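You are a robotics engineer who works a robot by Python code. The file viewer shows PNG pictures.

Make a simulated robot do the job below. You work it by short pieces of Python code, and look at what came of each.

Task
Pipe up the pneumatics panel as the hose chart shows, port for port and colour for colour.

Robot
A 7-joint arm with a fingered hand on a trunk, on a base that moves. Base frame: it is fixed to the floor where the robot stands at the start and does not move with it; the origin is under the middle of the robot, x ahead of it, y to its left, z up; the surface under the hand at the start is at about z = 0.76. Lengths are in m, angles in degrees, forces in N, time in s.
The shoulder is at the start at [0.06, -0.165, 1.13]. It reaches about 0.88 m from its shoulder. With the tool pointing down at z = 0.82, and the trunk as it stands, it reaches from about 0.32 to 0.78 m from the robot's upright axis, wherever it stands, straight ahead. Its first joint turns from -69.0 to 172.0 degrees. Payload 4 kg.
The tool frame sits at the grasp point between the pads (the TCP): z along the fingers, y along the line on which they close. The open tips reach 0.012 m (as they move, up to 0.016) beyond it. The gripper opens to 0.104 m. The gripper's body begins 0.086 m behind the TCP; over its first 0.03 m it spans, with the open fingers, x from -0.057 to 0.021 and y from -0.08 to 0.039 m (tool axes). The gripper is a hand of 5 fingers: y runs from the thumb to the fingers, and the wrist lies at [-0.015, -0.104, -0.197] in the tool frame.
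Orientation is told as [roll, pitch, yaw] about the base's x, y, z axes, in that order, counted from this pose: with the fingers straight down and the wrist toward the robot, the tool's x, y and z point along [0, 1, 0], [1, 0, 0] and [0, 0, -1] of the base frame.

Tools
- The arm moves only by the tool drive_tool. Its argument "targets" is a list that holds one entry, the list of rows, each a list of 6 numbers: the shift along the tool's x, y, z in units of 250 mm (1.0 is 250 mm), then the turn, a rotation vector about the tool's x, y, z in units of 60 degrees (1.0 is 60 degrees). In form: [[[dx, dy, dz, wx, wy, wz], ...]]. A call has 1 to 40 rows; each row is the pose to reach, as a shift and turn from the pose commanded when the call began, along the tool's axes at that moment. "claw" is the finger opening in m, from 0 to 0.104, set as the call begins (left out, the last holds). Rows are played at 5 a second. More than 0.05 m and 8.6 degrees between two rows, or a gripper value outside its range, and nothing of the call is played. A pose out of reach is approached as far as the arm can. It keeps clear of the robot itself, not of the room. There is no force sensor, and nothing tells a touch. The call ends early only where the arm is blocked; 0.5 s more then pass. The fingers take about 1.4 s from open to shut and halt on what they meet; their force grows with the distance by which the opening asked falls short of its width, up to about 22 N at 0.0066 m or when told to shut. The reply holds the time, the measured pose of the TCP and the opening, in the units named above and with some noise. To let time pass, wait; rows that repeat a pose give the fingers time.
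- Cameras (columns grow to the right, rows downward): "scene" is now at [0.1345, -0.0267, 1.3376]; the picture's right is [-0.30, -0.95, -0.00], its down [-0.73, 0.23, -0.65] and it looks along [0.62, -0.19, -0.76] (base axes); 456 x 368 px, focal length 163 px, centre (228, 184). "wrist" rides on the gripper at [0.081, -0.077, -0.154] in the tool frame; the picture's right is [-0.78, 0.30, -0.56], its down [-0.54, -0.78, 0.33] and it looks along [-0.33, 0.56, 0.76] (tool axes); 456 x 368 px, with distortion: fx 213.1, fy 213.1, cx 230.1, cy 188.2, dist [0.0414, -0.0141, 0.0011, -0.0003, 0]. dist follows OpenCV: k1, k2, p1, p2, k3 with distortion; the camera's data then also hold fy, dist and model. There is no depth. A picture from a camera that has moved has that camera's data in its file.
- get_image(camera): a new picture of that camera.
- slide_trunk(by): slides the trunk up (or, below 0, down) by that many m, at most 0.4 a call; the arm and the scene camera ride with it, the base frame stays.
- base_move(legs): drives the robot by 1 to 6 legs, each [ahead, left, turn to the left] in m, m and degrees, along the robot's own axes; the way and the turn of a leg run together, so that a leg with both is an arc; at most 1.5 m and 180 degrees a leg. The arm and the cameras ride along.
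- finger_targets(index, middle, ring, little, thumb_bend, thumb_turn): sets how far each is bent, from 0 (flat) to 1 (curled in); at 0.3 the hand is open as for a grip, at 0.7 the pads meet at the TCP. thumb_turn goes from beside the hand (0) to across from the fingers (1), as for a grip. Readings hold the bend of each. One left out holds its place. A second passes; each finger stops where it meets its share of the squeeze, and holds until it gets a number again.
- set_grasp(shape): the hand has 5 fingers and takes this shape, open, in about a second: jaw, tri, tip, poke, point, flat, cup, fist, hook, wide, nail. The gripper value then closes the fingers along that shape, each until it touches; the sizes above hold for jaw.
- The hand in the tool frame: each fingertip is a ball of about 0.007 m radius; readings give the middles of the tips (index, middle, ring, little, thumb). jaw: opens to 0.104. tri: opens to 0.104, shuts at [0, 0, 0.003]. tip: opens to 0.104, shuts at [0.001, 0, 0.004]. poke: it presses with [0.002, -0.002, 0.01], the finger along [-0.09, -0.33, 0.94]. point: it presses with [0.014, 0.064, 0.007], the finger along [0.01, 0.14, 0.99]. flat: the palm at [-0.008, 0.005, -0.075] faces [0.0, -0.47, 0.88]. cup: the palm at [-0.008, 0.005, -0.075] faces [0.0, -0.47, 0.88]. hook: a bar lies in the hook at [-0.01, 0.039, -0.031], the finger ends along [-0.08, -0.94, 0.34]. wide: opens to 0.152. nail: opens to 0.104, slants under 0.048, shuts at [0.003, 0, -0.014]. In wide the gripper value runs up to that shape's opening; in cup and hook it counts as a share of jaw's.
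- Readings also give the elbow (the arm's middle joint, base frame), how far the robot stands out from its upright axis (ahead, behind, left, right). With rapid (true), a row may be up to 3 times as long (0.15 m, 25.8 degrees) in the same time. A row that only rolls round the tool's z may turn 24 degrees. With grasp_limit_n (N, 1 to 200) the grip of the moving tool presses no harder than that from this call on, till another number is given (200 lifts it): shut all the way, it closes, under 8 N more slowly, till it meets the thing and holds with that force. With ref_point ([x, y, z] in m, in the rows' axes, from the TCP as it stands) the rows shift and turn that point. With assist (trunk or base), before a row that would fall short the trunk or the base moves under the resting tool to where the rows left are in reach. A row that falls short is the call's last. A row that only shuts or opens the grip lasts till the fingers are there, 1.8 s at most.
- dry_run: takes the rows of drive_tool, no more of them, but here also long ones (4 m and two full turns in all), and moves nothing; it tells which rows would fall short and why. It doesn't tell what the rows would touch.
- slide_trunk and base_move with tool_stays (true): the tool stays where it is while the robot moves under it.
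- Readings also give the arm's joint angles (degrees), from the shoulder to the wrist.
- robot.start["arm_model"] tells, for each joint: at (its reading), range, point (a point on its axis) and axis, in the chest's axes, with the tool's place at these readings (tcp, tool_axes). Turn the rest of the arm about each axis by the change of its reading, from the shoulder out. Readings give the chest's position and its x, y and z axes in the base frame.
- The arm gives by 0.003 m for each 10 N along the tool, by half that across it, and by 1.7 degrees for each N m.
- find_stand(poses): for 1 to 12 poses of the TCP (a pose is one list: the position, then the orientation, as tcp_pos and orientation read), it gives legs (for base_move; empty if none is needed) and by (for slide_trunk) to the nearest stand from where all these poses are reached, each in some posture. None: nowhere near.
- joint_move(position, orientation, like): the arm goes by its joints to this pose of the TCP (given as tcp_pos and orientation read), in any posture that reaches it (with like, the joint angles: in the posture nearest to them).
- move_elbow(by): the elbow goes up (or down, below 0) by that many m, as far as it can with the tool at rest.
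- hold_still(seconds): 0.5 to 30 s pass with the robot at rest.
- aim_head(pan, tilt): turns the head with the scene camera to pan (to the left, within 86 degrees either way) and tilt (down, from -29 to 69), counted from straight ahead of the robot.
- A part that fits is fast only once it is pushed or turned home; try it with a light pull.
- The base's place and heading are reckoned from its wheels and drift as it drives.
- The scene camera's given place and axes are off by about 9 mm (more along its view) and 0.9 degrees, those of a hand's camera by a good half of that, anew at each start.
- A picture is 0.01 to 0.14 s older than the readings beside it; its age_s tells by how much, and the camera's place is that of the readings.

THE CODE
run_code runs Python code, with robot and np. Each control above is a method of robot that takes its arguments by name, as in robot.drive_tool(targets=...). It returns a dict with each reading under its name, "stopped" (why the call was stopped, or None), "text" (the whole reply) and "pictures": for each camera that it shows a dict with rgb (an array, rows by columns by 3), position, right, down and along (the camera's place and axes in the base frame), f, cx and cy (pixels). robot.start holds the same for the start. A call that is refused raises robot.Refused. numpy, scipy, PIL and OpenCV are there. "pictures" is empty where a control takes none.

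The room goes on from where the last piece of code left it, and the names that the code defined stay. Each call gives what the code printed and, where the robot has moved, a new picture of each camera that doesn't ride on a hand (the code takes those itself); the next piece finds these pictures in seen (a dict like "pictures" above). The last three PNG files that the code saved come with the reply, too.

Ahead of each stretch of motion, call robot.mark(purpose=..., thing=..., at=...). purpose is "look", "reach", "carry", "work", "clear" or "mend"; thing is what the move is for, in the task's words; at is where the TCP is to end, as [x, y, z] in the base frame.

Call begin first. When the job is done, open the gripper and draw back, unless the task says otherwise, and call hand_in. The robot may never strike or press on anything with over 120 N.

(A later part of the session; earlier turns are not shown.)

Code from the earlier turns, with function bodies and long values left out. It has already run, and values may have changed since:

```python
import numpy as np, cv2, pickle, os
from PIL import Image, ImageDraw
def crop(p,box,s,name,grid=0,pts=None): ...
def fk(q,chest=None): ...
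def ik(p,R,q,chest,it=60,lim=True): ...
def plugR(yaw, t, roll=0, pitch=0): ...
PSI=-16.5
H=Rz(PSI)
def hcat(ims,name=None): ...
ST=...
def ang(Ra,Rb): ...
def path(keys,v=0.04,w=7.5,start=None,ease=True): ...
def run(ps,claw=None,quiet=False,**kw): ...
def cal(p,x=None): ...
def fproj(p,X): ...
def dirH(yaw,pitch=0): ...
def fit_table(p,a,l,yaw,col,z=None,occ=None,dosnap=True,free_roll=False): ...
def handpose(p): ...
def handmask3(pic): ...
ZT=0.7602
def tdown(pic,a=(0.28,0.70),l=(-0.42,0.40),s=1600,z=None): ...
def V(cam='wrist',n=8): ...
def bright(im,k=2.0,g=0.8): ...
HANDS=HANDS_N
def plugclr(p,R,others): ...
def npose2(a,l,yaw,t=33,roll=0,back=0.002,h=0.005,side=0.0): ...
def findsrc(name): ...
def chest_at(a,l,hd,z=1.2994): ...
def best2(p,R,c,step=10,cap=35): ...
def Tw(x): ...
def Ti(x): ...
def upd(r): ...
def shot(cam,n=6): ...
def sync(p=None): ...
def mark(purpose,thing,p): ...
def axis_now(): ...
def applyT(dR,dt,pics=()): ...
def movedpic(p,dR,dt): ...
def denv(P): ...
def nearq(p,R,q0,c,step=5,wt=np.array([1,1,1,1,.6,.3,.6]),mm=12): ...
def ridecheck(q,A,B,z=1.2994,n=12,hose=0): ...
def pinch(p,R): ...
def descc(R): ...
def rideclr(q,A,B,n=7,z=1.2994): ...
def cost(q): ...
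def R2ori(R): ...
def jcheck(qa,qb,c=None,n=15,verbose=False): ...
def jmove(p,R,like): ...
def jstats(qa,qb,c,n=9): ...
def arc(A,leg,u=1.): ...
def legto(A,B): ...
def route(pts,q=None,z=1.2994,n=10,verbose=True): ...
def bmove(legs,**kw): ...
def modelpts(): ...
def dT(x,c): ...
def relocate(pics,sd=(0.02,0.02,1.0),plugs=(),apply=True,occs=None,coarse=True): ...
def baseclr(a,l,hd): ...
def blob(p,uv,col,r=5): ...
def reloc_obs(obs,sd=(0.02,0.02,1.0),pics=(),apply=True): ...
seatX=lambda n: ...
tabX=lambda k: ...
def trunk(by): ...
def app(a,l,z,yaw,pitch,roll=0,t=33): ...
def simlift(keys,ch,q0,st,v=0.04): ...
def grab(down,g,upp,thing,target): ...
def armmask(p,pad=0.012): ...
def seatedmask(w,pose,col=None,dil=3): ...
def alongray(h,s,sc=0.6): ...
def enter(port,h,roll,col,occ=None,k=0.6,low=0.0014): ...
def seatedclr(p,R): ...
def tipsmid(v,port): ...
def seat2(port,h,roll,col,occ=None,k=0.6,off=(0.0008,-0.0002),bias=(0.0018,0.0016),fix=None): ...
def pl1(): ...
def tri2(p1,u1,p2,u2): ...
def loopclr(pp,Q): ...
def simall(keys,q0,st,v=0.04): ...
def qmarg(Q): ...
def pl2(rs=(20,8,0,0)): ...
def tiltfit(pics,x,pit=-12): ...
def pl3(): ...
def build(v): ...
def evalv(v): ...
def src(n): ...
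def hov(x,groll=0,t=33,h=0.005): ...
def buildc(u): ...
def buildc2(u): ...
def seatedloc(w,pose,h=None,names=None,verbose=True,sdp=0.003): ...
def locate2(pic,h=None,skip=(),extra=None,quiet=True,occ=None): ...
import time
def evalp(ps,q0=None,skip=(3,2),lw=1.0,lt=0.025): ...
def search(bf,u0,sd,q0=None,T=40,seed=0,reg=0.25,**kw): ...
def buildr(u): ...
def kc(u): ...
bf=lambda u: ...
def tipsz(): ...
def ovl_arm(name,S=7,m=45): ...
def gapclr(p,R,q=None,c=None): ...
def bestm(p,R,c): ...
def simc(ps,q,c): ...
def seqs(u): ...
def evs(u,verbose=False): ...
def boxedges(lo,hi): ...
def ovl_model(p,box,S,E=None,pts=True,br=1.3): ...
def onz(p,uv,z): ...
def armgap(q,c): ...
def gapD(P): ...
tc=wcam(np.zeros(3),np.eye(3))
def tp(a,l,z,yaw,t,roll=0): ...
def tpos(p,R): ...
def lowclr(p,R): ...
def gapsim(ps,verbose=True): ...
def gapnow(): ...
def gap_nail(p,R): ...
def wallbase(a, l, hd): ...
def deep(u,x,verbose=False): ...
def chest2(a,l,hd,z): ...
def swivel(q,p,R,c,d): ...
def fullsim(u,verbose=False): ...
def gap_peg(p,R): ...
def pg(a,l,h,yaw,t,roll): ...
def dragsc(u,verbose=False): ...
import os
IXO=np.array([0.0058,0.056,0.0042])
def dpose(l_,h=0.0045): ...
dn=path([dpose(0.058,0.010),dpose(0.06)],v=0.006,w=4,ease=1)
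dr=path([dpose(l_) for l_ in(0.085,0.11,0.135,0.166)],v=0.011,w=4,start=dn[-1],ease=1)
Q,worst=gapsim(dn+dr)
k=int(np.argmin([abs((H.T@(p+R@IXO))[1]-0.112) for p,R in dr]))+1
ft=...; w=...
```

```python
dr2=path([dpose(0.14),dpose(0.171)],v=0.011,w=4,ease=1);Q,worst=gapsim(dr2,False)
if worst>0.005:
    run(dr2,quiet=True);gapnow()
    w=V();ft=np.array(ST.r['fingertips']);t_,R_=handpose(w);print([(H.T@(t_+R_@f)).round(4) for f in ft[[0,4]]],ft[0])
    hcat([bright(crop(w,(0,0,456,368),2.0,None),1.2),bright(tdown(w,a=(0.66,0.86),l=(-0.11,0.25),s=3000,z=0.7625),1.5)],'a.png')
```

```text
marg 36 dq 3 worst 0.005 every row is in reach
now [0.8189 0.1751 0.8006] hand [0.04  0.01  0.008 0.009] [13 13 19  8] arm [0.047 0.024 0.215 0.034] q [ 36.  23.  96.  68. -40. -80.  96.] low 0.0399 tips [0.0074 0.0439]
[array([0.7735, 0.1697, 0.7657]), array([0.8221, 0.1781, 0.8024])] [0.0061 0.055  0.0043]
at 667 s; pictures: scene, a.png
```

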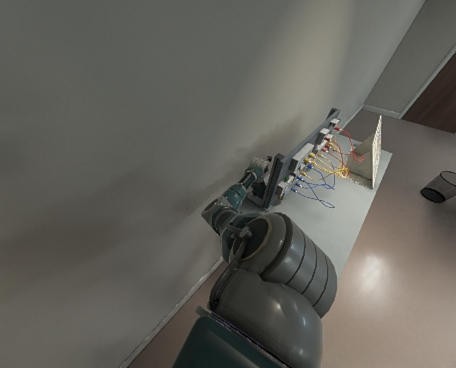

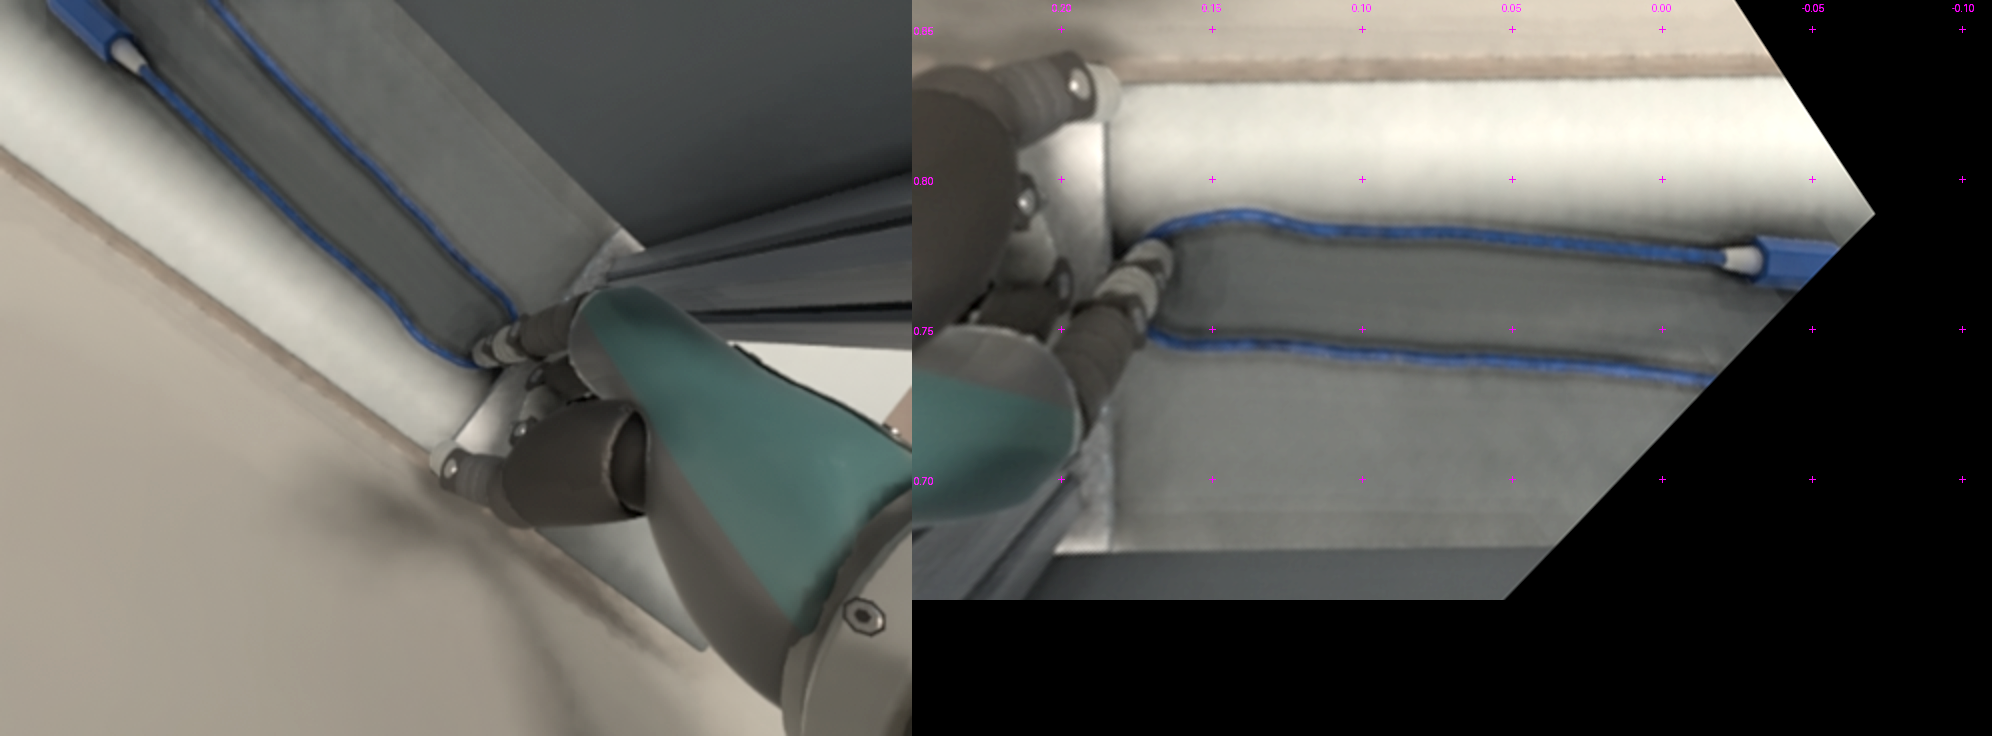

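```python
sync(w);XP=(0.772,-0.045);A0=np.array(axis_now());z0=ST.ch[0][2]
def backkeys(u):return [(ST.cp+[0,0,0.012],ST.cR),dpose(0.125,0.035),dpose(0.08,0.045),app(0.789,u[4],0.85,u[5],u[6],u[7],31)]
def fullsim(u,verbose=False):
    S_=np.array(u[:3]);q=ST.q.copy();rec=[]
    kb=backkeys(u);P1_=kb[-1]
    G_=npose2(u[11],XP[1],u[8],32,u[9],0.002,0.005)
    def go(ps,c,tag):
        nonlocal q
        for p,R in ps:
            q,e=ik(p,R,q,c)
            if e>1e-3:return False
            rec.append((tag,p,R,q,c))
        return True
    if not go(kb,ST.ch,'up'):return -300
    del rec[:-1]
    for s_ in(0.25,0.5,0.75,1):
        c=chest2(*(A0+(S_-A0)*s_),z0)
        if not go([P1_],c,'base'):return -280
    if not go(path([app(0.781,XP[1]+0.02,0.81,u[12],u[13],u[14],31),G_],v=0.04,w=10,start=P1_,ease=False),c,'in'):return -270
    if not go(path([app(0.777,XP[1]+0.004,0.795,(u[8]+u[15])/2,0,(u[9]+u[17])/2,32),app(0.786,u[18],0.86,u[15],u[16],u[17],32)],v=0.05,w=12,start=G_,ease=False),c,'out'):return -260
    HG=np.array([gap_nail(p,R).min(1) for _,p,R,_,_ in rec]);AG=np.array([armgap(q_,c_) for _,_,_,q_,c_ in rec]);Q=np.array([x[3] for x in rec])
    if verbose:
        for x,hg,ag in zip(rec,HG,AG):print(x[0],pinch(x[1],x[2]).round(3),x[3].round(),hg.round(3),ag.round(3),(H.T@fk(x[3],x[4])[2][3]).round(3))
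        print('base',baseclr(*S_),wallbase(*S_))
    pen=np.clip(0.022-AG.min(1),0,None);ph=np.clip(0.016-HG.min(1),0,None)
    return -pen.max()*1000-pen.sum()*200-ph.max()*1000-ph.sum()*150+min(qmarg(Q),Q[:,3].min()-15,20)*0.3-max(0,0.05-baseclr(*S_))*1000-max(0,0.055-wallbase(*S_))*1000-max(0,u[9]-10)*1.5-0.15*abs(u[8]+92)-abs(u[11]-XP[0])*300-max(0,-Q[:,1].min())*0.7-0.1*abs(u[2]-A0[2])
u0=np.array([0.49,0.72,10,1.3, 0.055,-77,15,27, -66,10,0,0.772, -74,8,21, -75,15,25, 0.0])
sd=np.array([0.015,0.015,5,0, 0.012,4,5,3, 3,1,0,0.002, 4,5,4, 4,6,4, 0.03])
rng=np.random.default_rng(0);u=u0.copy();best=fullsim(u);t0=time.time();print(best);n=0
while time.time()-t0<90:
    c_=u+(rng.random(len(u))<0.25)*rng.normal(size=len(u))*sd*rng.choice([0.3,0.6,1]);s_=fullsim(c_);n+=1
    if s_>best:best,u=s_,c_
print(n,best,u.round(3).tolist());fullsim(u,True);uD=u
```

```text
-64.27807688873217
1039 -40.88055293674356 [0.505, 0.696, 7.695, 1.3, 0.067, -80.889, 13.967, 29.606, -66.043, 9.742, 0.0, 0.77, -71.229, 12.162, 15.263, -78.367, 15.093, 25.95, 0.066]
up [0.789 0.067 0.85 ] [ 31.  25.  92.  62. -51. -50. 123.] [0.024 0.018 0.079 0.018] [0.045 0.02  0.194 0.034] [0.685 0.52  1.04 ]
base [0.789 0.067 0.85 ] [ 31.  18.  92.  72. -48. -51. 118.] [0.024 0.018 0.079 0.018] [0.048 0.023 0.192 0.031] [0.705 0.527 1.026]
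base [0.789 0.067 0.85 ] [ 31.  11.  92.  80. -45. -52. 113.] [0.024 0.018 0.079 0.018] [0.05  0.025 0.191 0.029] [0.723 0.532 1.016]
base [0.789 0.067 0.85 ] [ 30.   6.  92.  88. -41. -53. 109.] [0.024 0.018 0.079 0.018] [0.052 0.027 0.19  0.027] [0.738 0.534 1.008]
base [0.789 0.067 0.85 ] [ 29.  -0.  92.  94. -38. -53. 106.] [0.024 0.018 0.079 0.018] [0.054 0.029 0.189 0.025] [0.753 0.536 1.002]
in [0.788 0.029 0.842] [ 27.   5.  91.  86. -42. -49. 108.] [0.025 0.023 0.1   0.013] [0.053 0.023 0.171 0.022] [0.746 0.503 1.   ]
in [ 0.785 -0.006  0.826] [ 25.  12.  91.  75. -46. -46. 109.] [0.023 0.037 0.118 0.011] [0.048 0.018 0.156 0.02 ] [0.738 0.465 1.002]
in [ 0.778 -0.032  0.799] [ 23.  18.  90.  63. -51. -46. 110.] [0.018 0.059 0.132 0.008] [0.043 0.014 0.144 0.02 ] [0.727 0.425 1.008]
in [ 0.769 -0.043  0.768] [ 22.  25.  89.  51. -54. -48. 108.] [0.008 0.081 0.136 0.008] [0.031 0.004 0.141 0.021] [0.717 0.388 1.02 ]
out [ 0.777 -0.041  0.795] [ 26.  25.  93.  57. -49. -54. 105.] [0.017 0.087 0.15  0.008] [0.04  0.012 0.171 0.019] [0.737 0.391 1.029]
out [ 0.783 -0.014  0.826] [ 29.  17.  94.  73. -44. -55. 101.] [0.02  0.055 0.137 0.014] [0.05  0.019 0.183 0.022] [0.754 0.436 1.02 ]
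out [0.785 0.025 0.846] [ 31.   8.  94.  86. -41. -54. 101.] [0.021 0.024 0.11  0.017] [0.052 0.022 0.187 0.023] [0.763 0.488 1.012]
out [0.786 0.066 0.86 ] [ 31.  -1.  94.  96. -41. -50. 103.] [0.022 0.019 0.088 0.017] [0.058 0.034 0.194 0.022] [0.762 0.542 1.008]
base 0.05789451260166784 0.054766466682687476
at 667 s; pictures: none, as the robot has not moved
```

```python
def backkeys(u):return [(ST.cp+[0,0,0.012],ST.cR),dpose(0.125,0.035),dpose(0.08,0.06),app(0.789,u[4],u[18],u[5],u[6],u[7],31)]
def fullsim(u,verbose=False):
    S_=np.array(u[:3]);q=ST.q.copy();rec=[];dz=z0-u[3]
    kb=backkeys(u);P1_=kb[-1]
    G_=npose2(u[11],XP[1],u[8],32,u[9],0.002,0.005)
    def go(ps,c,tag):
        nonlocal q
        for p,R in ps:
            q,e=ik(p,R,q,c)
            if e>1e-3:return False
            rec.append((tag,p,R,q,c))
        return True
    if not go(kb,ST.ch,'up'):return -300
    del rec[:-1]
    for s_ in(0.25,0.5,0.75,1):
        c=chest2(*(A0+(S_-A0)*s_),z0)
        if not go([P1_],c,'base'):return -280
    Ph=app(0.779,XP[1]+0.006,0.80+dz,u[12],u[13],u[14],31)
    if not go(path([Ph],v=0.035,w=10,start=P1_,ease=False),c,'in'):return -270
    q=swivel(q,*Ph,c,u[10]);c=chest2(*S_,u[3]);Ph=(Ph[0]-[0,0,dz],Ph[1])
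    if not go([Ph,G_,app(0.779,XP[1]+0.004,0.80,u[15],u[16],u[17],32)],c,'pick'):return -260
    HG=np.array([gap_nail(p,R).min(1) for _,p,R,_,_ in rec]);AG=np.array([armgap(q_,c_) for _,_,_,q_,c_ in rec]);Q=np.array([x[3] for x in rec])
    if verbose:
        for x,hg,ag in zip(rec,HG,AG):print(x[0],pinch(x[1],x[2]).round(3),x[3].round(),hg.round(3),ag.round(3),(H.T@fk(x[3],x[4])[2][3]).round(3))
        print('base',baseclr(*S_),wallbase(*S_))
    pen=np.clip(0.022-AG.min(1),0,None);ph=np.clip(0.016-HG.min(1),0,None)
    return -pen.max()*1000-pen.sum()*200-ph.max()*1000-ph.sum()*150+min(qmarg(Q),Q[:,3].min()-15,20)*0.3-max(0,0.05-baseclr(*S_))*1000-max(0,0.055-wallbase(*S_))*1000-max(0,u[9]-10)*1.5-0.15*abs(u[8]+92)-abs(u[11]-XP[0])*300-max(0,-Q[:,1].min())*0.7-0.05*abs(u[2]-A0[2])-0.1*abs(u[10])
u0=np.array([0.50,0.70,7,1.22, 0.05,-79,12,28, -66,10,0,0.772, -73,5,21, -74,6,22, 0.87])
sd=np.array([0.015,0.015,5,0.02, 0.012,4,5,3, 3,1,4,0.002, 4,5,4, 4,6,4, 0.02])
rng=np.random.default_rng(0);u=u0.copy();best=fullsim(u);t0=time.time();print(best);n=0
while time.time()-t0<90:
    c_=u+(rng.random(len(u))<0.25)*rng.normal(size=len(u))*sd*rng.choice([0.3,0.6,1]);s_=fullsim(c_);n+=1
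    if s_>best:best,u=s_,c_
print(n,best,u.round(3).tolist());fullsim(u,True);uD=u
```

```text
-32.21386921817033
1618 -14.720846563803372 [0.499, 0.693, 8.427, 1.172, 0.055, -80.748, 15.116, 28.5, -66.0, 11.598, 3.467, 0.772, -71.163, 6.899, 17.801, -75.525, 9.617, 22.203, 0.907]
up [0.789 0.055 0.907] [ 33.  26.  90.  68. -51. -56. 119.] [0.025 0.021 0.134 0.016] [0.047 0.02  0.239 0.03 ] [0.697 0.517 1.05 ]
base [0.789 0.055 0.907] [ 33.  19.  90.  78. -48. -57. 114.] [0.025 0.021 0.134 0.016] [0.049 0.022 0.238 0.028] [0.716 0.521 1.037]
base [0.789 0.055 0.907] [ 33.  13.  90.  86. -46. -58. 110.] [0.025 0.021 0.134 0.016] [0.051 0.024 0.236 0.026] [0.733 0.524 1.026]
base [0.789 0.055 0.907] [ 32.   8.  90.  93. -43. -59. 106.] [0.025 0.021 0.134 0.016] [0.053 0.026 0.235 0.024] [0.749 0.525 1.017]
base [0.789 0.055 0.907] [ 32.   2.  90. 100. -40. -60. 103.] [0.025 0.021 0.134 0.016] [0.055 0.028 0.234 0.022] [0.763 0.525 1.01 ]
in [0.786 0.024 0.914] [ 31.   8.  89.  95. -41. -63.  99.] [0.022 0.023 0.161 0.016] [0.053 0.022 0.239 0.022] [0.761 0.488 1.013]
in [ 0.782 -0.008  0.921] [ 30.  15.  88.  89. -42. -66.  96.] [0.02  0.041 0.191 0.015] [0.05  0.019 0.246 0.022] [0.758 0.451 1.019]
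in [ 0.779 -0.039  0.928] [ 29.  21.  87.  82. -43. -67.  93.] [0.018 0.069 0.222 0.014] [0.049 0.019 0.249 0.022] [0.753 0.414 1.029]
pick [ 0.779 -0.039  0.8  ] [ 31.  21.  88.  82. -45. -66.  92.] [0.018 0.069 0.143 0.014] [0.052 0.022 0.128 0.021] [0.762 0.415 0.906]
pick [ 0.772 -0.043  0.768] [ 28.  23.  87.  76. -47. -66.  89.] [0.01  0.081 0.139 0.01 ] [0.046 0.019 0.111 0.019] [0.747 0.404 0.902]
pick [ 0.779 -0.041  0.8  ] [ 32.  20.  90.  83. -43. -63.  96.] [0.016 0.063 0.138 0.018] [0.05  0.02  0.126 0.02 ] [0.766 0.421 0.907]
base 0.05252334094527722 0.05860470053971112
at 667 s; pictures: none, as the robot has not moved
```

```python
kb=backkeys(uD);gapall=gap_peg
ps=path(kb[:1],v=0.007,ease=False);ps+=path(kb[1:],v=0.02,w=5,ease=2,start=ps[-1]);Q,worst=gapsim(ps,False)
print([round(gap_nail(*p).min(),3) for p in ps])
if worst>0.005:
    mark('reach','blue plug behind the panel (for P1)',npose2(*XP,-66,32,11)[0])
    run(ps[:-4],quiet=True);r=run(ps[-4:]+[ps[-1]]*2,claw=0.024,quiet=True);gapall=gap_nail;gapnow();print(r['shape'],r['bend'],r['fingertips'],r['opening'])
    w=V();hcat([bright(crop(w,(0,0,456,368),2.0,None),1.2),bright(tdown(w,a=(0.66,0.86),l=(-0.11,0.25),s=3000,z=0.7625),1.5)],'a.png')
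```

```text
marg 34 dq 4 worst 0.0065 every row is in reach
[np.float64(0.005), np.float64(0.005), np.float64(0.006), np.float64(0.007), np.float64(0.008), np.float64(0.009), np.float64(0.009), np.float64(0.009), np.float64(0.012), np.float64(0.015), np.float64(0.016), np.float64(0.016), np.float64(0.016), np.float64(0.016)]
now [0.7995 0.0389 0.8991] hand [0.026 0.021 0.135 0.016] [10 21 11 21] arm [0.047 0.019 0.241 0.03 ] q [ 33.  26.  90.  68. -50. -56. 118.] low 0.1181 tips [0.1367 0.1575]
nail [0.71, 0.93, 0.95, 0.96, 0.5, 1.0] [[0.0022, 0.0202, -0.0137], [-0.0081, -0.0036, -0.0468], [-0.0261, -0.0072, -0.0549], [-0.0359, -0.0082, -0.0613], [0.002, -0.023, -0.015]] 0.028
at 671 s; pictures: scene, a.png
```

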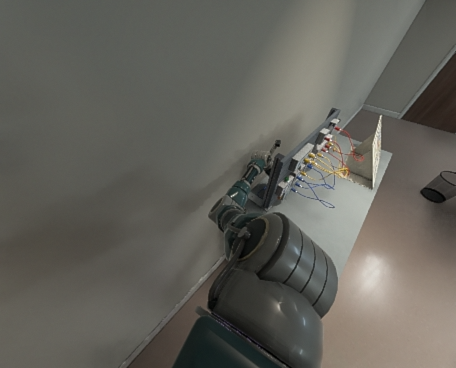

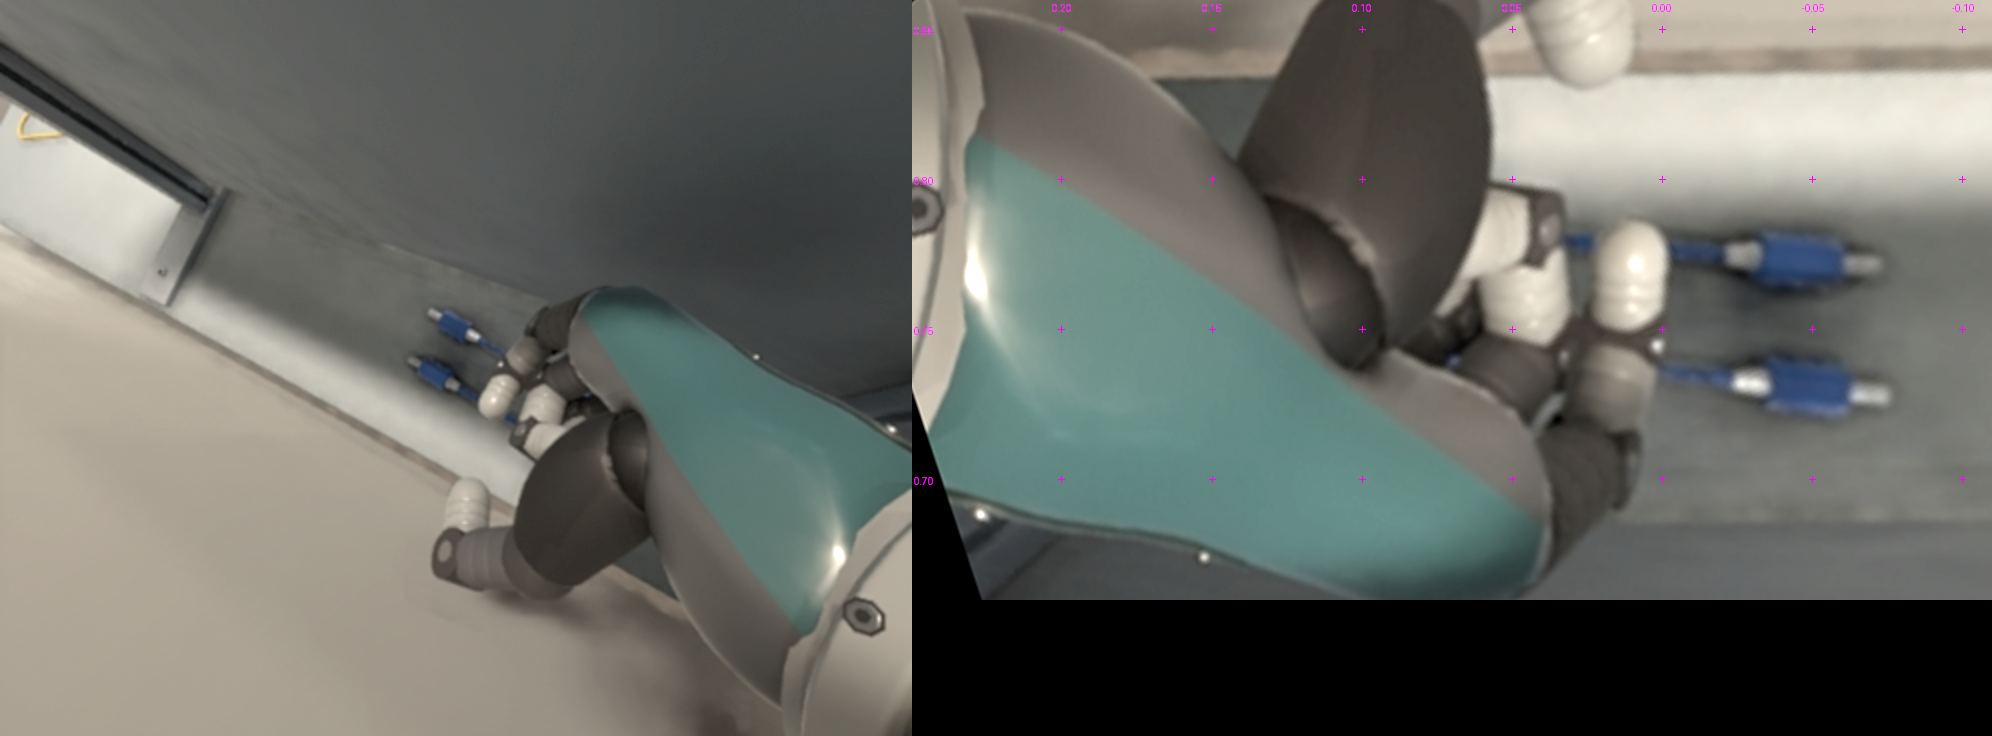

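```python
wREF=w;S_=np.array(uD[:3]);A0=np.array(axis_now())
xf=fit_table(cal(wREF),0.773,-0.047,-93,'b',occ=handmask3(wREF),dosnap=False)[0];xn=fit_table(cal(wREF),0.731,-0.049,-94,'b',occ=handmask3(wREF),dosnap=False)[0];print(xf.round(4),xn.round(4))
def bstay(B):
    r=robot.base_move(legs=[legto(axis_now(),B)],tool_stays=True);upd(r);print('axis',np.round(axis_now(),3),'stopped',r['stopped'],'tool moved',(H.T@(ST.p-ST.cp)*1000).round(1),round(ang(ST.R,ST.cR),2),'t',r['time']);gapnow();return r
r=bstay((A0+S_)/2)
w=V();hcat([bright(crop(w,(0,0,456,368),2.0,None),1.2),bright(tdown(w,a=(0.66,0.86),l=(-0.11,0.25),s=3000,z=0.7625),1.5)],'a.png')
print(fit_table(cal(w),*xf[:3],'b',occ=handmask3(w),dosnap=False)[0].round(4))
```

```text
[  0.7735  -0.0419 -93.1336   0.0042] [  0.7319  -0.0451 -97.045   -0.0093]
axis [ 0.444  0.733 12.353] stopped None tool moved [ 3.8 -0.7  0.3] 0.59 t 673.7
now [0.8017 0.0399 0.8995] hand [0.028 0.023 0.135 0.013] [10 21 11 21] arm [0.052 0.024 0.237 0.024] q [ 33.  14.  90.  86. -45. -59. 109.] low 0.1187 tips [0.1388 0.1568]
[  0.7743  -0.0409 -94.8401   0.0004]
at 674 s; pictures: scene, a.png
```

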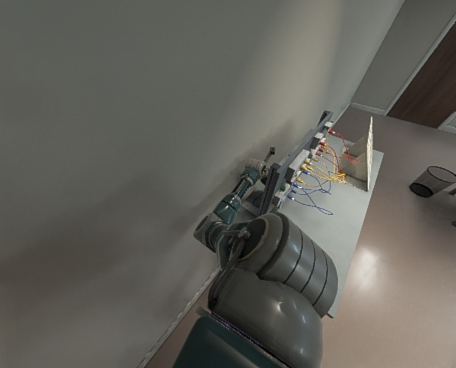

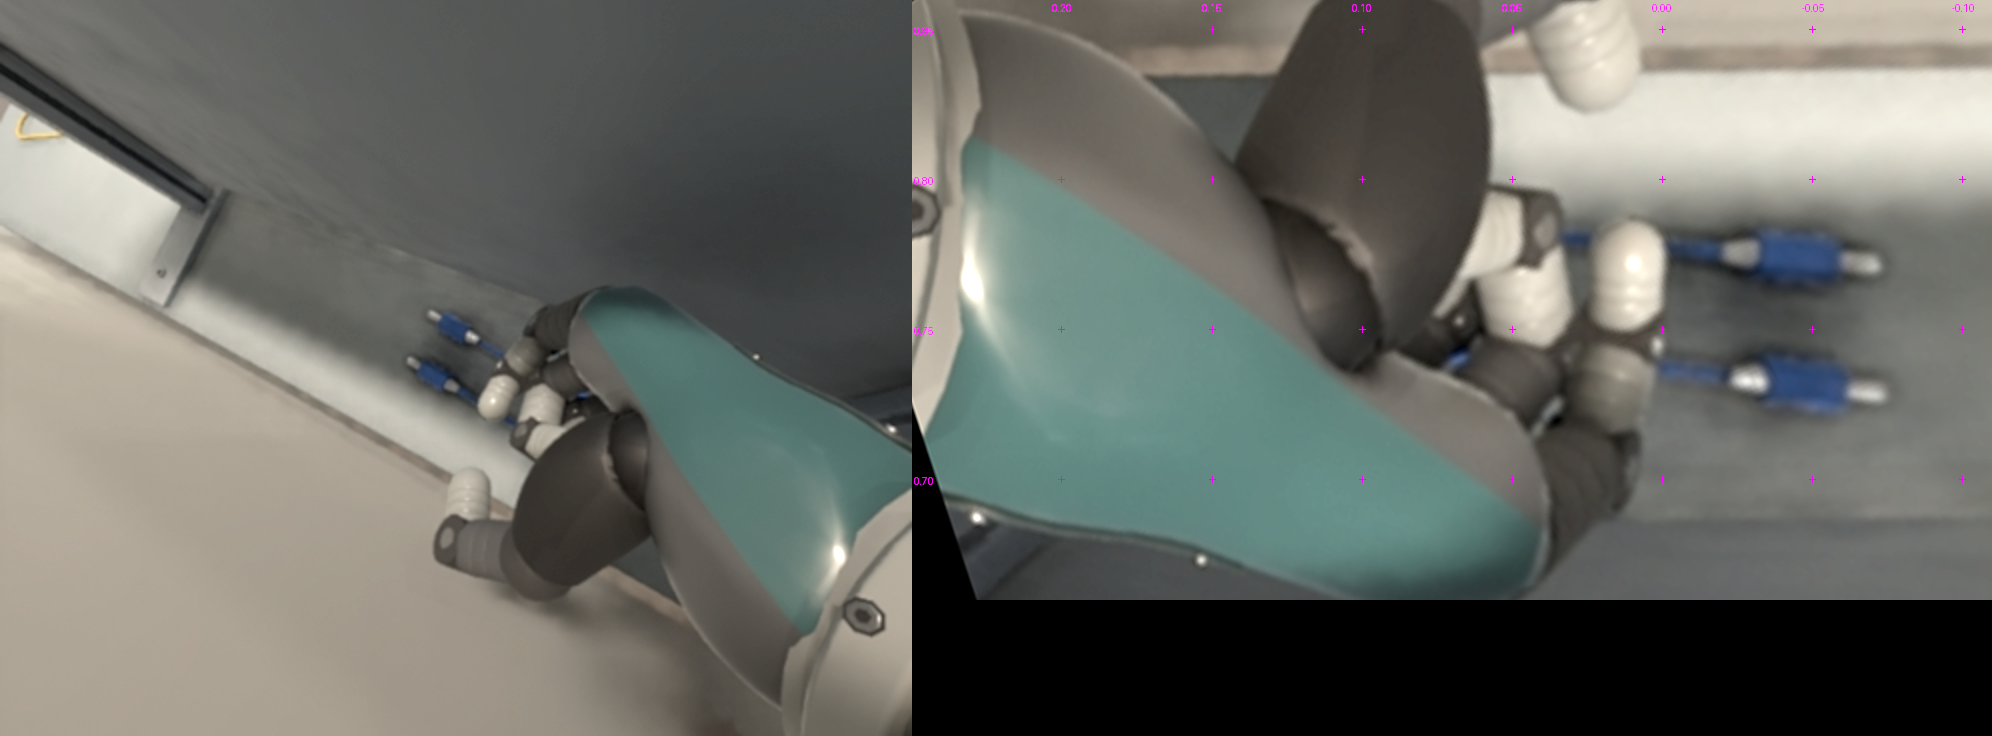

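```python
r=bstay(S_-[0.002,0,0])
w=V();hcat([bright(crop(w,(0,0,456,368),2.0,None),1.2),bright(tdown(w,a=(0.66,0.86),l=(-0.11,0.25),s=3000,z=0.7625),1.5)],'a.png')
xf2=fit_table(cal(w),*xf[:3],'b',occ=handmask3(w),dosnap=False)[0];print(xf2.round(4),fit_table(cal(w),*xn[:3],'b',occ=handmask3(w),dosnap=False)[0].round(4))
for uv in((81.2,136.2),):print(onz(wREF,uv,0.77).round(4))
hcat([bright(tdown(x_,a=(0.66,0.88),l=(-0.45,0.05),s=1800,z=0.7625),1.5) for x_ in(wREF,w)],'b.png')
```

```text
axis [0.498 0.693 8.353] stopped None tool moved [ 6.3 -1.7  0.6] 0.57 t 676.0
now [0.8043 0.0388 0.8998] hand [0.031 0.026 0.136 0.011] [10 21 11 21] arm [0.056 0.028 0.235 0.018] q [ 32.   3.  90.  99. -40. -60. 102.] low 0.1191 tips [0.1391 0.1571]
[  0.7742  -0.0432 -94.5695   0.0017] [  0.7326  -0.0458 -97.0992  -0.0061]
[ 0.8023 -0.3765  0.77  ]
at 676 s; pictures: scene, a.png, b.png
```

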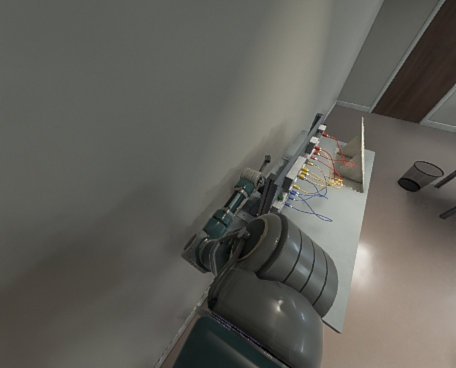

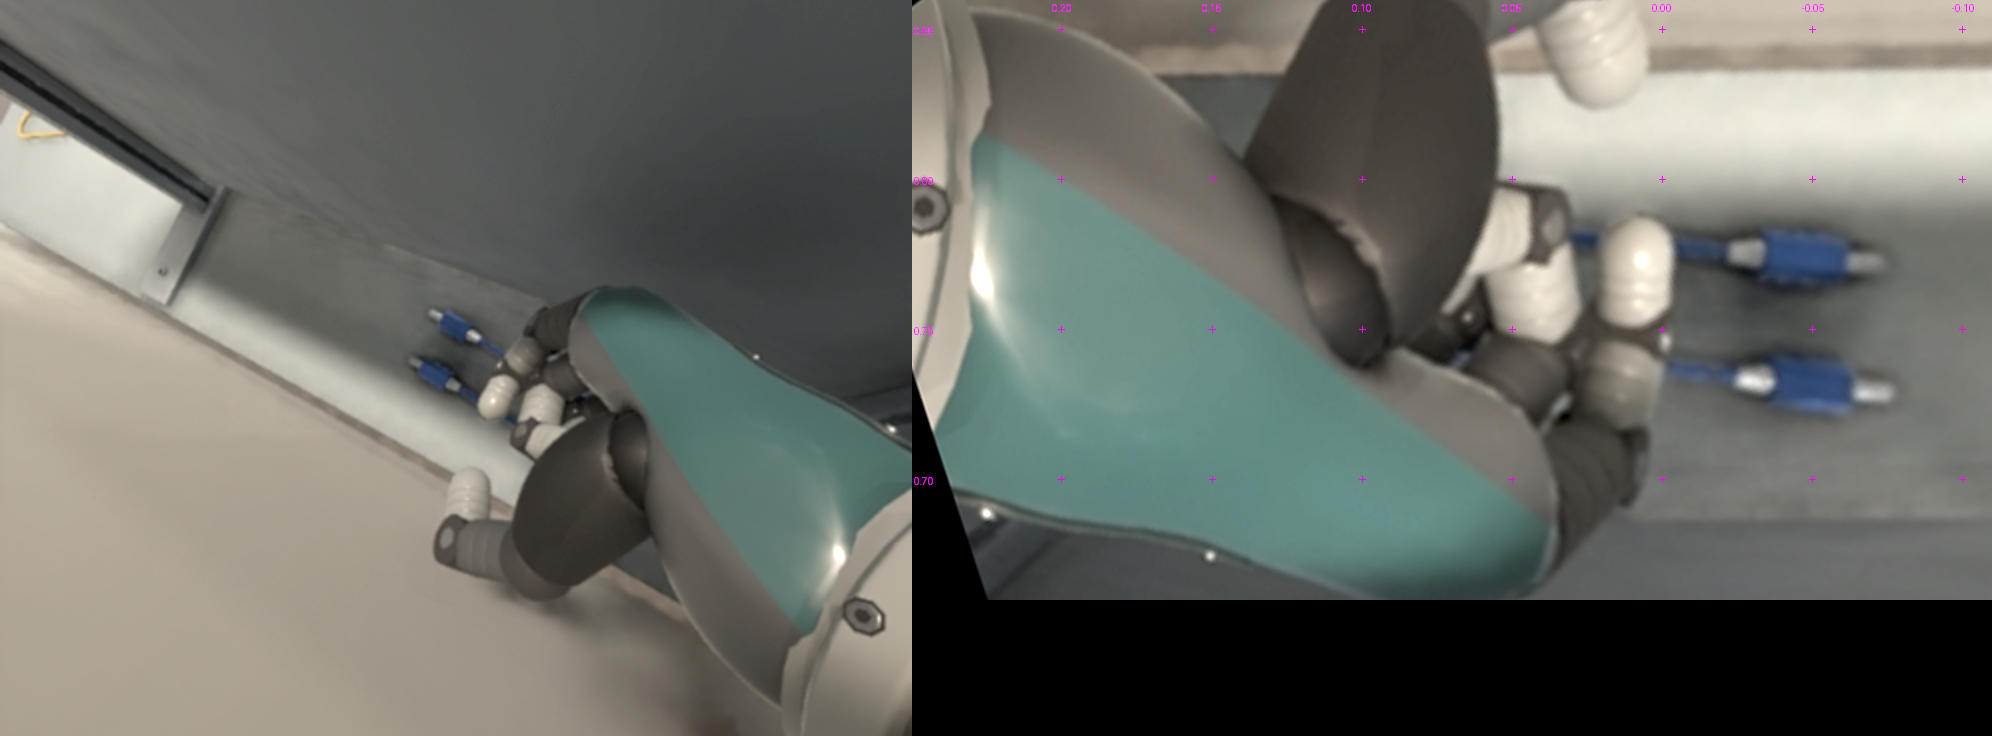

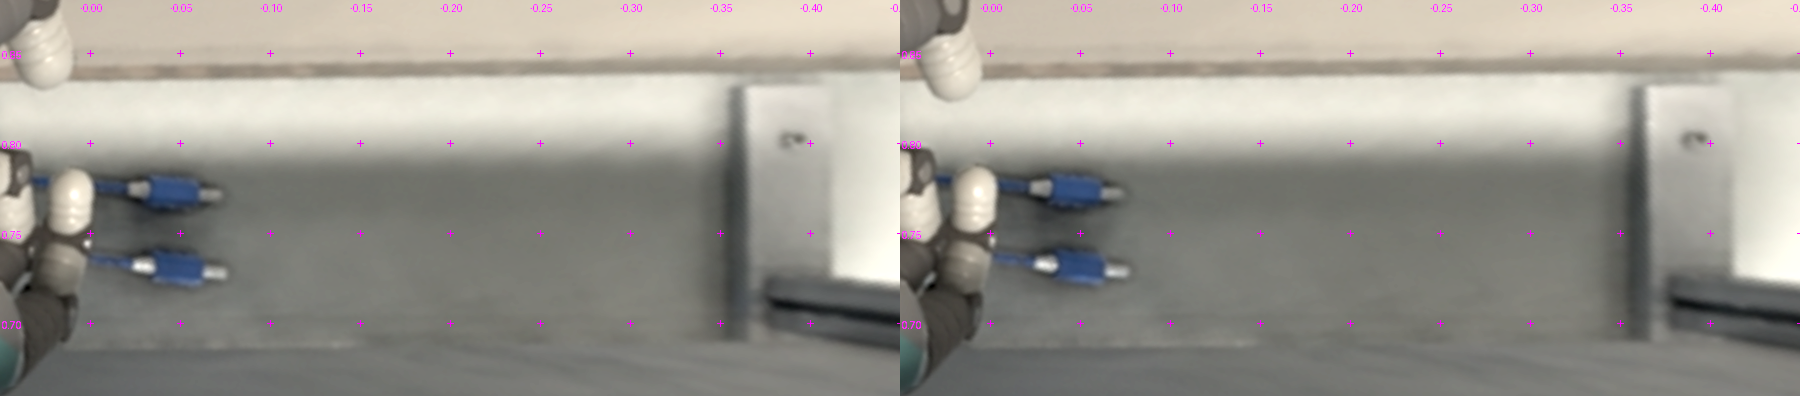

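```python
xf=np.array([0.774,-0.043,-94.5]);xn=np.array([0.7326,-0.046,-96.5]);sync(w)
hoseN=np.array([[0.7352,-0.022],[0.737,0.0],[0.741,0.06],[0.745,0.15]])
def hoseclr(p,R,pl):
    X=np.vstack([a_+(b_-a_)*np.linspace(0,1,15)[:,None] for a_,b_ in zip(pl[:-1],pl[1:])]);X=np.c_[X,np.full(len(X),ZT+0.003)]
    P_=(HANDS[:,:3]@R.T+p)@H;d=np.linalg.norm(P_[:,None]-X[None],axis=2).min(1)-HANDS[:,3]-0.0021;return int(d.argmin()),round(d.min()*1000,1)
for y in(-62,-66,-70,-74):
  for t_ in(32,26,20):
    for ro in(10,13):
      G_=npose2(xf[0]+0.002,xf[1],y,t_,ro,0.002,0.007-0.016*np.sin(np.radians(ro))*0.25);print(y,t_,ro,gap_nail(*G_).min(1)[[0,3]].round(3),plugclr(*G_,[xn]),hoseclr(*G_,hoseN),round(lowclr(*G_)*1000,1))
```

```text
-62 32 10 [0.011 0.012] [(3, np.float64(-8.3))] (3, np.float64(-5.8)) -1.5
-62 32 13 [0.01  0.019] [(1, np.float64(-8.9))] (3, np.float64(-6.5)) -2.4
-62 26 10 [0.011 0.005] [(1, np.float64(-6.2))] (3, np.float64(-2.2)) 2.3
-62 26 13 [0.01  0.013] [(1, np.float64(-7.2))] (3, np.float64(-3.0)) 1.4
-62 20 10 [ 0.012 -0.003] [(1, np.float64(-4.4))] (3, np.float64(1.5)) 6.1
-62 20 13 [0.01  0.005] [(1, np.float64(-5.5))] (3, np.float64(0.7)) 5.1
-66 32 10 [0.014 0.002] [(1, np.float64(-8.0))] (3, np.float64(-6.4)) -1.5
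-66 32 13 [0.013 0.01 ] [(1, np.float64(-8.9))] (3, np.float64(-7.2)) -2.4
-66 26 10 [ 0.015 -0.002] [(1, np.float64(-6.2))] (3, np.float64(-2.6)) 2.3
-66 26 13 [0.013 0.006] [(1, np.float64(-7.2))] (3, np.float64(-3.4)) 1.4
-66 20 10 [ 0.015 -0.008] [(1, np.float64(-4.4))] (3, np.float64(1.1)) 6.1
-66 20 13 [0.013 0.001] [(1, np.float64(-5.5))] (3, np.float64(0.2)) 5.1
-70 32 10 [ 0.018 -0.007] [(1, np.float64(-7.5))] (3, np.float64(-6.6)) -1.5
-70 32 13 [0.017 0.001] [(1, np.float64(-8.4))] (3, np.float64(-7.5)) -2.4
-70 26 10 [ 0.018 -0.011] [(1, np.float64(-6.1))] (3, np.float64(-2.8)) 2.3
-70 26 13 [ 0.017 -0.002] [(1, np.float64(-7.1))] (3, np.float64(-3.7)) 1.4
-70 20 10 [ 0.019 -0.015] [(1, np.float64(-4.4))] (3, np.float64(1.0)) 6.1
-70 20 13 [ 0.017 -0.006] [(1, np.float64(-5.5))] (3, np.float64(0.1)) 5.1
-74 32 10 [ 0.022 -0.016] [(1, np.float64(-6.3))] (3, np.float64(-6.3)) -1.5
-74 32 13 [ 0.02  -0.008] [(1, np.float64(-7.0))] (3, np.float64(-7.0)) -2.4
-74 26 10 [ 0.022 -0.019] [(1, np.float64(-5.3))] (3, np.float64(-2.7)) 2.3
-74 26 13 [ 0.021 -0.01 ] [(1, np.float64(-6.2))] (3, np.float64(-3.6)) 1.4
-74 20 10 [ 0.022 -0.021] [(1, np.float64(-4.0))] (3, np.float64(1.0)) 6.1
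-74 20 13 [ 0.02  -0.012] [(1, np.float64(-5.1))] (3, np.float64(0.1)) 5.1
at 676 s; pictures: none, as the robot has not moved
```

```python
def nailS(claw):
    y=claw/2+0.0068;S=np.vstack([HANDS,[[0.0015,y,-0.0135,0.007],[0.0015,-y-0.001,-0.0148,0.0078]]]).copy()
    S[6,1]=y+0.011;S[7,1]=0.043+(y-0.02)*0.5;S[8,1]=-y-0.018;return S
def gapn(p,R,claw):
    S=np.vstack([nailS(claw),[[-0.015,-0.104,-0.197,0.044]]]);S[16,3]=0.038;S[17,3]=0.01;S[18,3]=0.019
    return gapD((S[:,:3]@R.T+p)@H)-S[:,3]
def plugc(p,R,x,claw):
    S=nailS(claw);P_=S[:,:3]@R.T+p;c=H@[x[0],x[1],ST.zp];d=dirH(x[2]);u_=(P_-c)@d;m=[]
    for u0,u1,rr in((-0.012,0.012,0.007),(0.013,0.026,0.0027),(-0.022,-0.013,0.0035),(-0.08,-0.024,0.0021)):m.append(np.linalg.norm(P_-c-np.clip(u_,u0,u1)[:,None]*d,axis=1)-rr-S[:,3])
    m=np.min(m,0);return int(m.argmin()),round(m.min()*1000,1)
def ixc(a,l,h,yaw,t,roll,claw):
    R=plugR(PSI+yaw,t,roll);return H@[a,l,ZT+h]-R@np.array([0.0015,claw/2+0.0068,-0.0135]),R
dz=0.125;c_lo=(ST.ch[0]-[0,0,dz],ST.ch[1])
HV0=ixc(0.756,-0.047,0.03,-86,30,28,0.04);L0=ixc(0.756,-0.047,0.0072,-86,30,28,0.04)
Gm=ixc(0.753,-0.051,0.0072,-75,29,20,0.04);G1=ixc(0.7505,-0.055,0.0072,-64,28,11.5,0.04)
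ps=path([(HV0[0]+[0,0,dz],HV0[1])],v=0.02,w=5,ease=2);gapall=lambda p,R:gapn(p,R,0.04);Q,worst=gapsim(ps)
q=Q[-1]
for nm,P_ in(('hv',HV0),('land',L0),('mid',Gm),('G',G1)):
    q,e=ik(*P_,q,c_lo);print(nm,pinch(*P_).round(4),q.round(),gapn(*P_,0.04).min(1).round(3),armgap(q,c_lo).round(3),'far',plugc(*P_,xf,0.04),'twin',plugc(*P_,xn,0.04),round(lowclr(*P_)*1000,1))
```

```text
[0.8   0.031 0.9  ] [ 33.   5.  90.  98. -41. -62. 102.] [0.027 0.024 0.141 0.013] [0.057 0.027 0.238 0.015] 0.12
[0.798 0.014 0.903] [ 34.   9.  90.  94. -42. -65. 102.] [0.025 0.028 0.156 0.012] [0.058 0.028 0.244 0.01 ] 0.126
[ 0.795 -0.003  0.906] [ 35.  14.  90.  91. -44. -68. 101.] [0.023 0.039 0.171 0.011] [0.058 0.028 0.252 0.006] 0.131
[ 0.793 -0.02   0.91 ] [ 35.  18.  90.  87. -45. -71. 101.] [0.022 0.056 0.187 0.011] [0.059 0.029 0.261 0.003] 0.137
[ 0.79  -0.036  0.913] [ 36.  23.  90.  82. -47. -73. 102.] [0.02  0.075 0.203 0.01 ] [0.06  0.031 0.265 0.003] 0.143
[ 0.788 -0.05   0.916] [ 37.  26.  90.  77. -48. -75. 102.] [0.018 0.092 0.217 0.01 ] [0.06  0.033 0.27  0.004] 0.148
[ 0.787 -0.056  0.917] [ 37.  28.  90.  75. -48. -76. 103.] [0.017 0.101 0.223 0.01 ] [0.06  0.031 0.271 0.005] 0.15
[ 0.787 -0.058  0.917] [ 37.  29.  90.  75. -49. -76. 103.] [0.017 0.103 0.225 0.009] [0.06  0.031 0.272 0.005] 0.15
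[ 0.787 -0.058  0.917] [ 37.  29.  90.  75. -49. -76. 103.] [0.017 0.103 0.225 0.009] [0.06  0.031 0.272 0.005] 0.15
marg 28 dq 5 worst 0.0028 every row is in reach
hv [ 0.7794 -0.0454  0.8038] [ 37.  29.  90.  75. -49. -76. 103.] [0.017 0.103 0.155 0.009] [0.06  0.031 0.151 0.005] far (20, np.float64(16.0)) twin (6, np.float64(12.0)) 25.4
land [ 0.7794 -0.0454  0.781 ] [ 36.  28.  92.  72. -48. -73. 104.] [0.017 0.103 0.146 0.009] [0.058 0.028 0.14  0.011] far (20, np.float64(3.7)) twin (6, np.float64(-3.8)) 2.6
mid [ 0.7773 -0.0445  0.7776] [ 32.  27.  89.  72. -47. -72.  95.] [0.017 0.099 0.149 0.008] [0.053 0.022 0.131 0.015] far (20, np.float64(6.4)) twin (6, np.float64(-5.5)) 3.7
G [ 0.7742 -0.0435  0.7737] [ 28.  25.  86.  74. -45. -69.  85.] [0.011 0.09  0.15  0.009] [0.044 0.015 0.119 0.018] far (0, np.float64(8.2)) twin (6, np.float64(-5.6)) 4.7
at 676 s; pictures: scene
```

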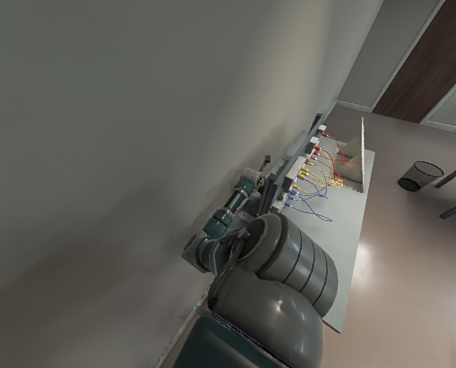

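```python
def nailS(claw):
    y=claw/2+0.0068;S=np.vstack([HANDS,[[0.0015,y,-0.0135,0.007],[0.0015,-y-0.001,-0.0148,0.0078]]]).copy()
    S[6]=[0.002,y+0.013,-0.0225,0.008];S[7,1]=0.043+(y-0.02)*0.5;S[8,1]=-y-0.018;return S
S=nailS(0.024);w_=ST.views['W%d'%ST.n];im=bright(crop(w_,(200,130,340,310),6,None),1.4);d=ImageDraw.Draw(im)
for i in(0,1,2,3,6,7,8,20,21):
    uv=(fproj(tc,S[i,:3])[0]-[200,130]+0.5)*6;rr=S[i,3]/np.linalg.norm(S[i,:3]-tc['position'])*213*6;d.ellipse([uv[0]-rr,uv[1]-rr,uv[0]+rr,uv[1]+rr],outline=(0,255,0));d.text(tuple(uv),str(i),fill=(255,255,0))
im.save('a.png')
CL=0.026
def landsc(u,verbose=False):
    P_=ixc(u[0]/100,u[1]/100,0.0072,u[2],u[3],u[4],CL);Hh=(P_[0]+[0,0,dz+0.02],P_[1]);q=ST.q.copy();am=9
    for p,R in path([Hh],v=0.04,w=10,ease=False):
        q,e=ik(p,R,q,ST.ch);am=min(am,armgap(q,ST.ch).min())
    q,e=ik(*P_,q,c_lo)
    if e>1e-3:return -99
    hg=gapn(*P_,CL).min(1);ag=armgap(q,c_lo);f_,t_=plugc(*P_,xf,CL),plugc(*P_,xn,CL);lc=lowclr(*P_)*1000
    if verbose:print(np.round(u,2).tolist(),q.round(),hg.round(3),ag.round(3),round(am,3),f_,t_,round(lc,1),((HANDS[[1,3],:3]@P_[1].T+P_[0])@H-[0,0,ZT]).round(4))
    return min(f_[1],t_[1],3)*3+min(hg.min()*1000,10)+min(ag.min()*1000,am*1000,14)-max(0,-lc)*3-max(0,lc-3)*0.5
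for l0 in(-7.0,-2.0):
    u=np.array([75.7,l0,-79,31,22.]);sd=np.array([0.3,0.6,3,3,3]);rng=np.random.default_rng(0);best=landsc(u);t0=time.time()
    while time.time()-t0<20:
        c_=u+(rng.random(len(u))<0.5)*rng.normal(size=len(u))*sd*rng.choice([0.2,0.5,1]);s_=landsc(c_)
        if s_>best:best,u=s_,c_
    print(round(best,1));landsc(u,True)
    if l0<-5:uL=u
    else:uL2=u
```

```text
18.8
[76.16, -4.0, -75.34, 20.82, 22.37] [ 32.  30.  89.  70. -45. -80.  90.] [0.019 0.112 0.153 0.012] [0.045 0.019 0.137 0.019] 0.015 (20, np.float64(-1.3)) (6, np.float64(-1.3)) 5.7 [[ 0.7432 -0.0269  0.0155]
 [ 0.741  -0.0082  0.0147]]
27.0
[76.14, -1.61, -64.64, 16.22, 17.83] [ 29.  27.  86.  76. -42. -83.  77.] [0.014 0.093 0.14  0.01 ] [0.045 0.015 0.132 0.019] 0.017 (20, np.float64(4.7)) (1, np.float64(2.0)) 8.9 [[ 0.7417 -0.0075  0.0179]
 [ 0.7355  0.0102  0.0183]]
at 676 s; pictures: a.png
```

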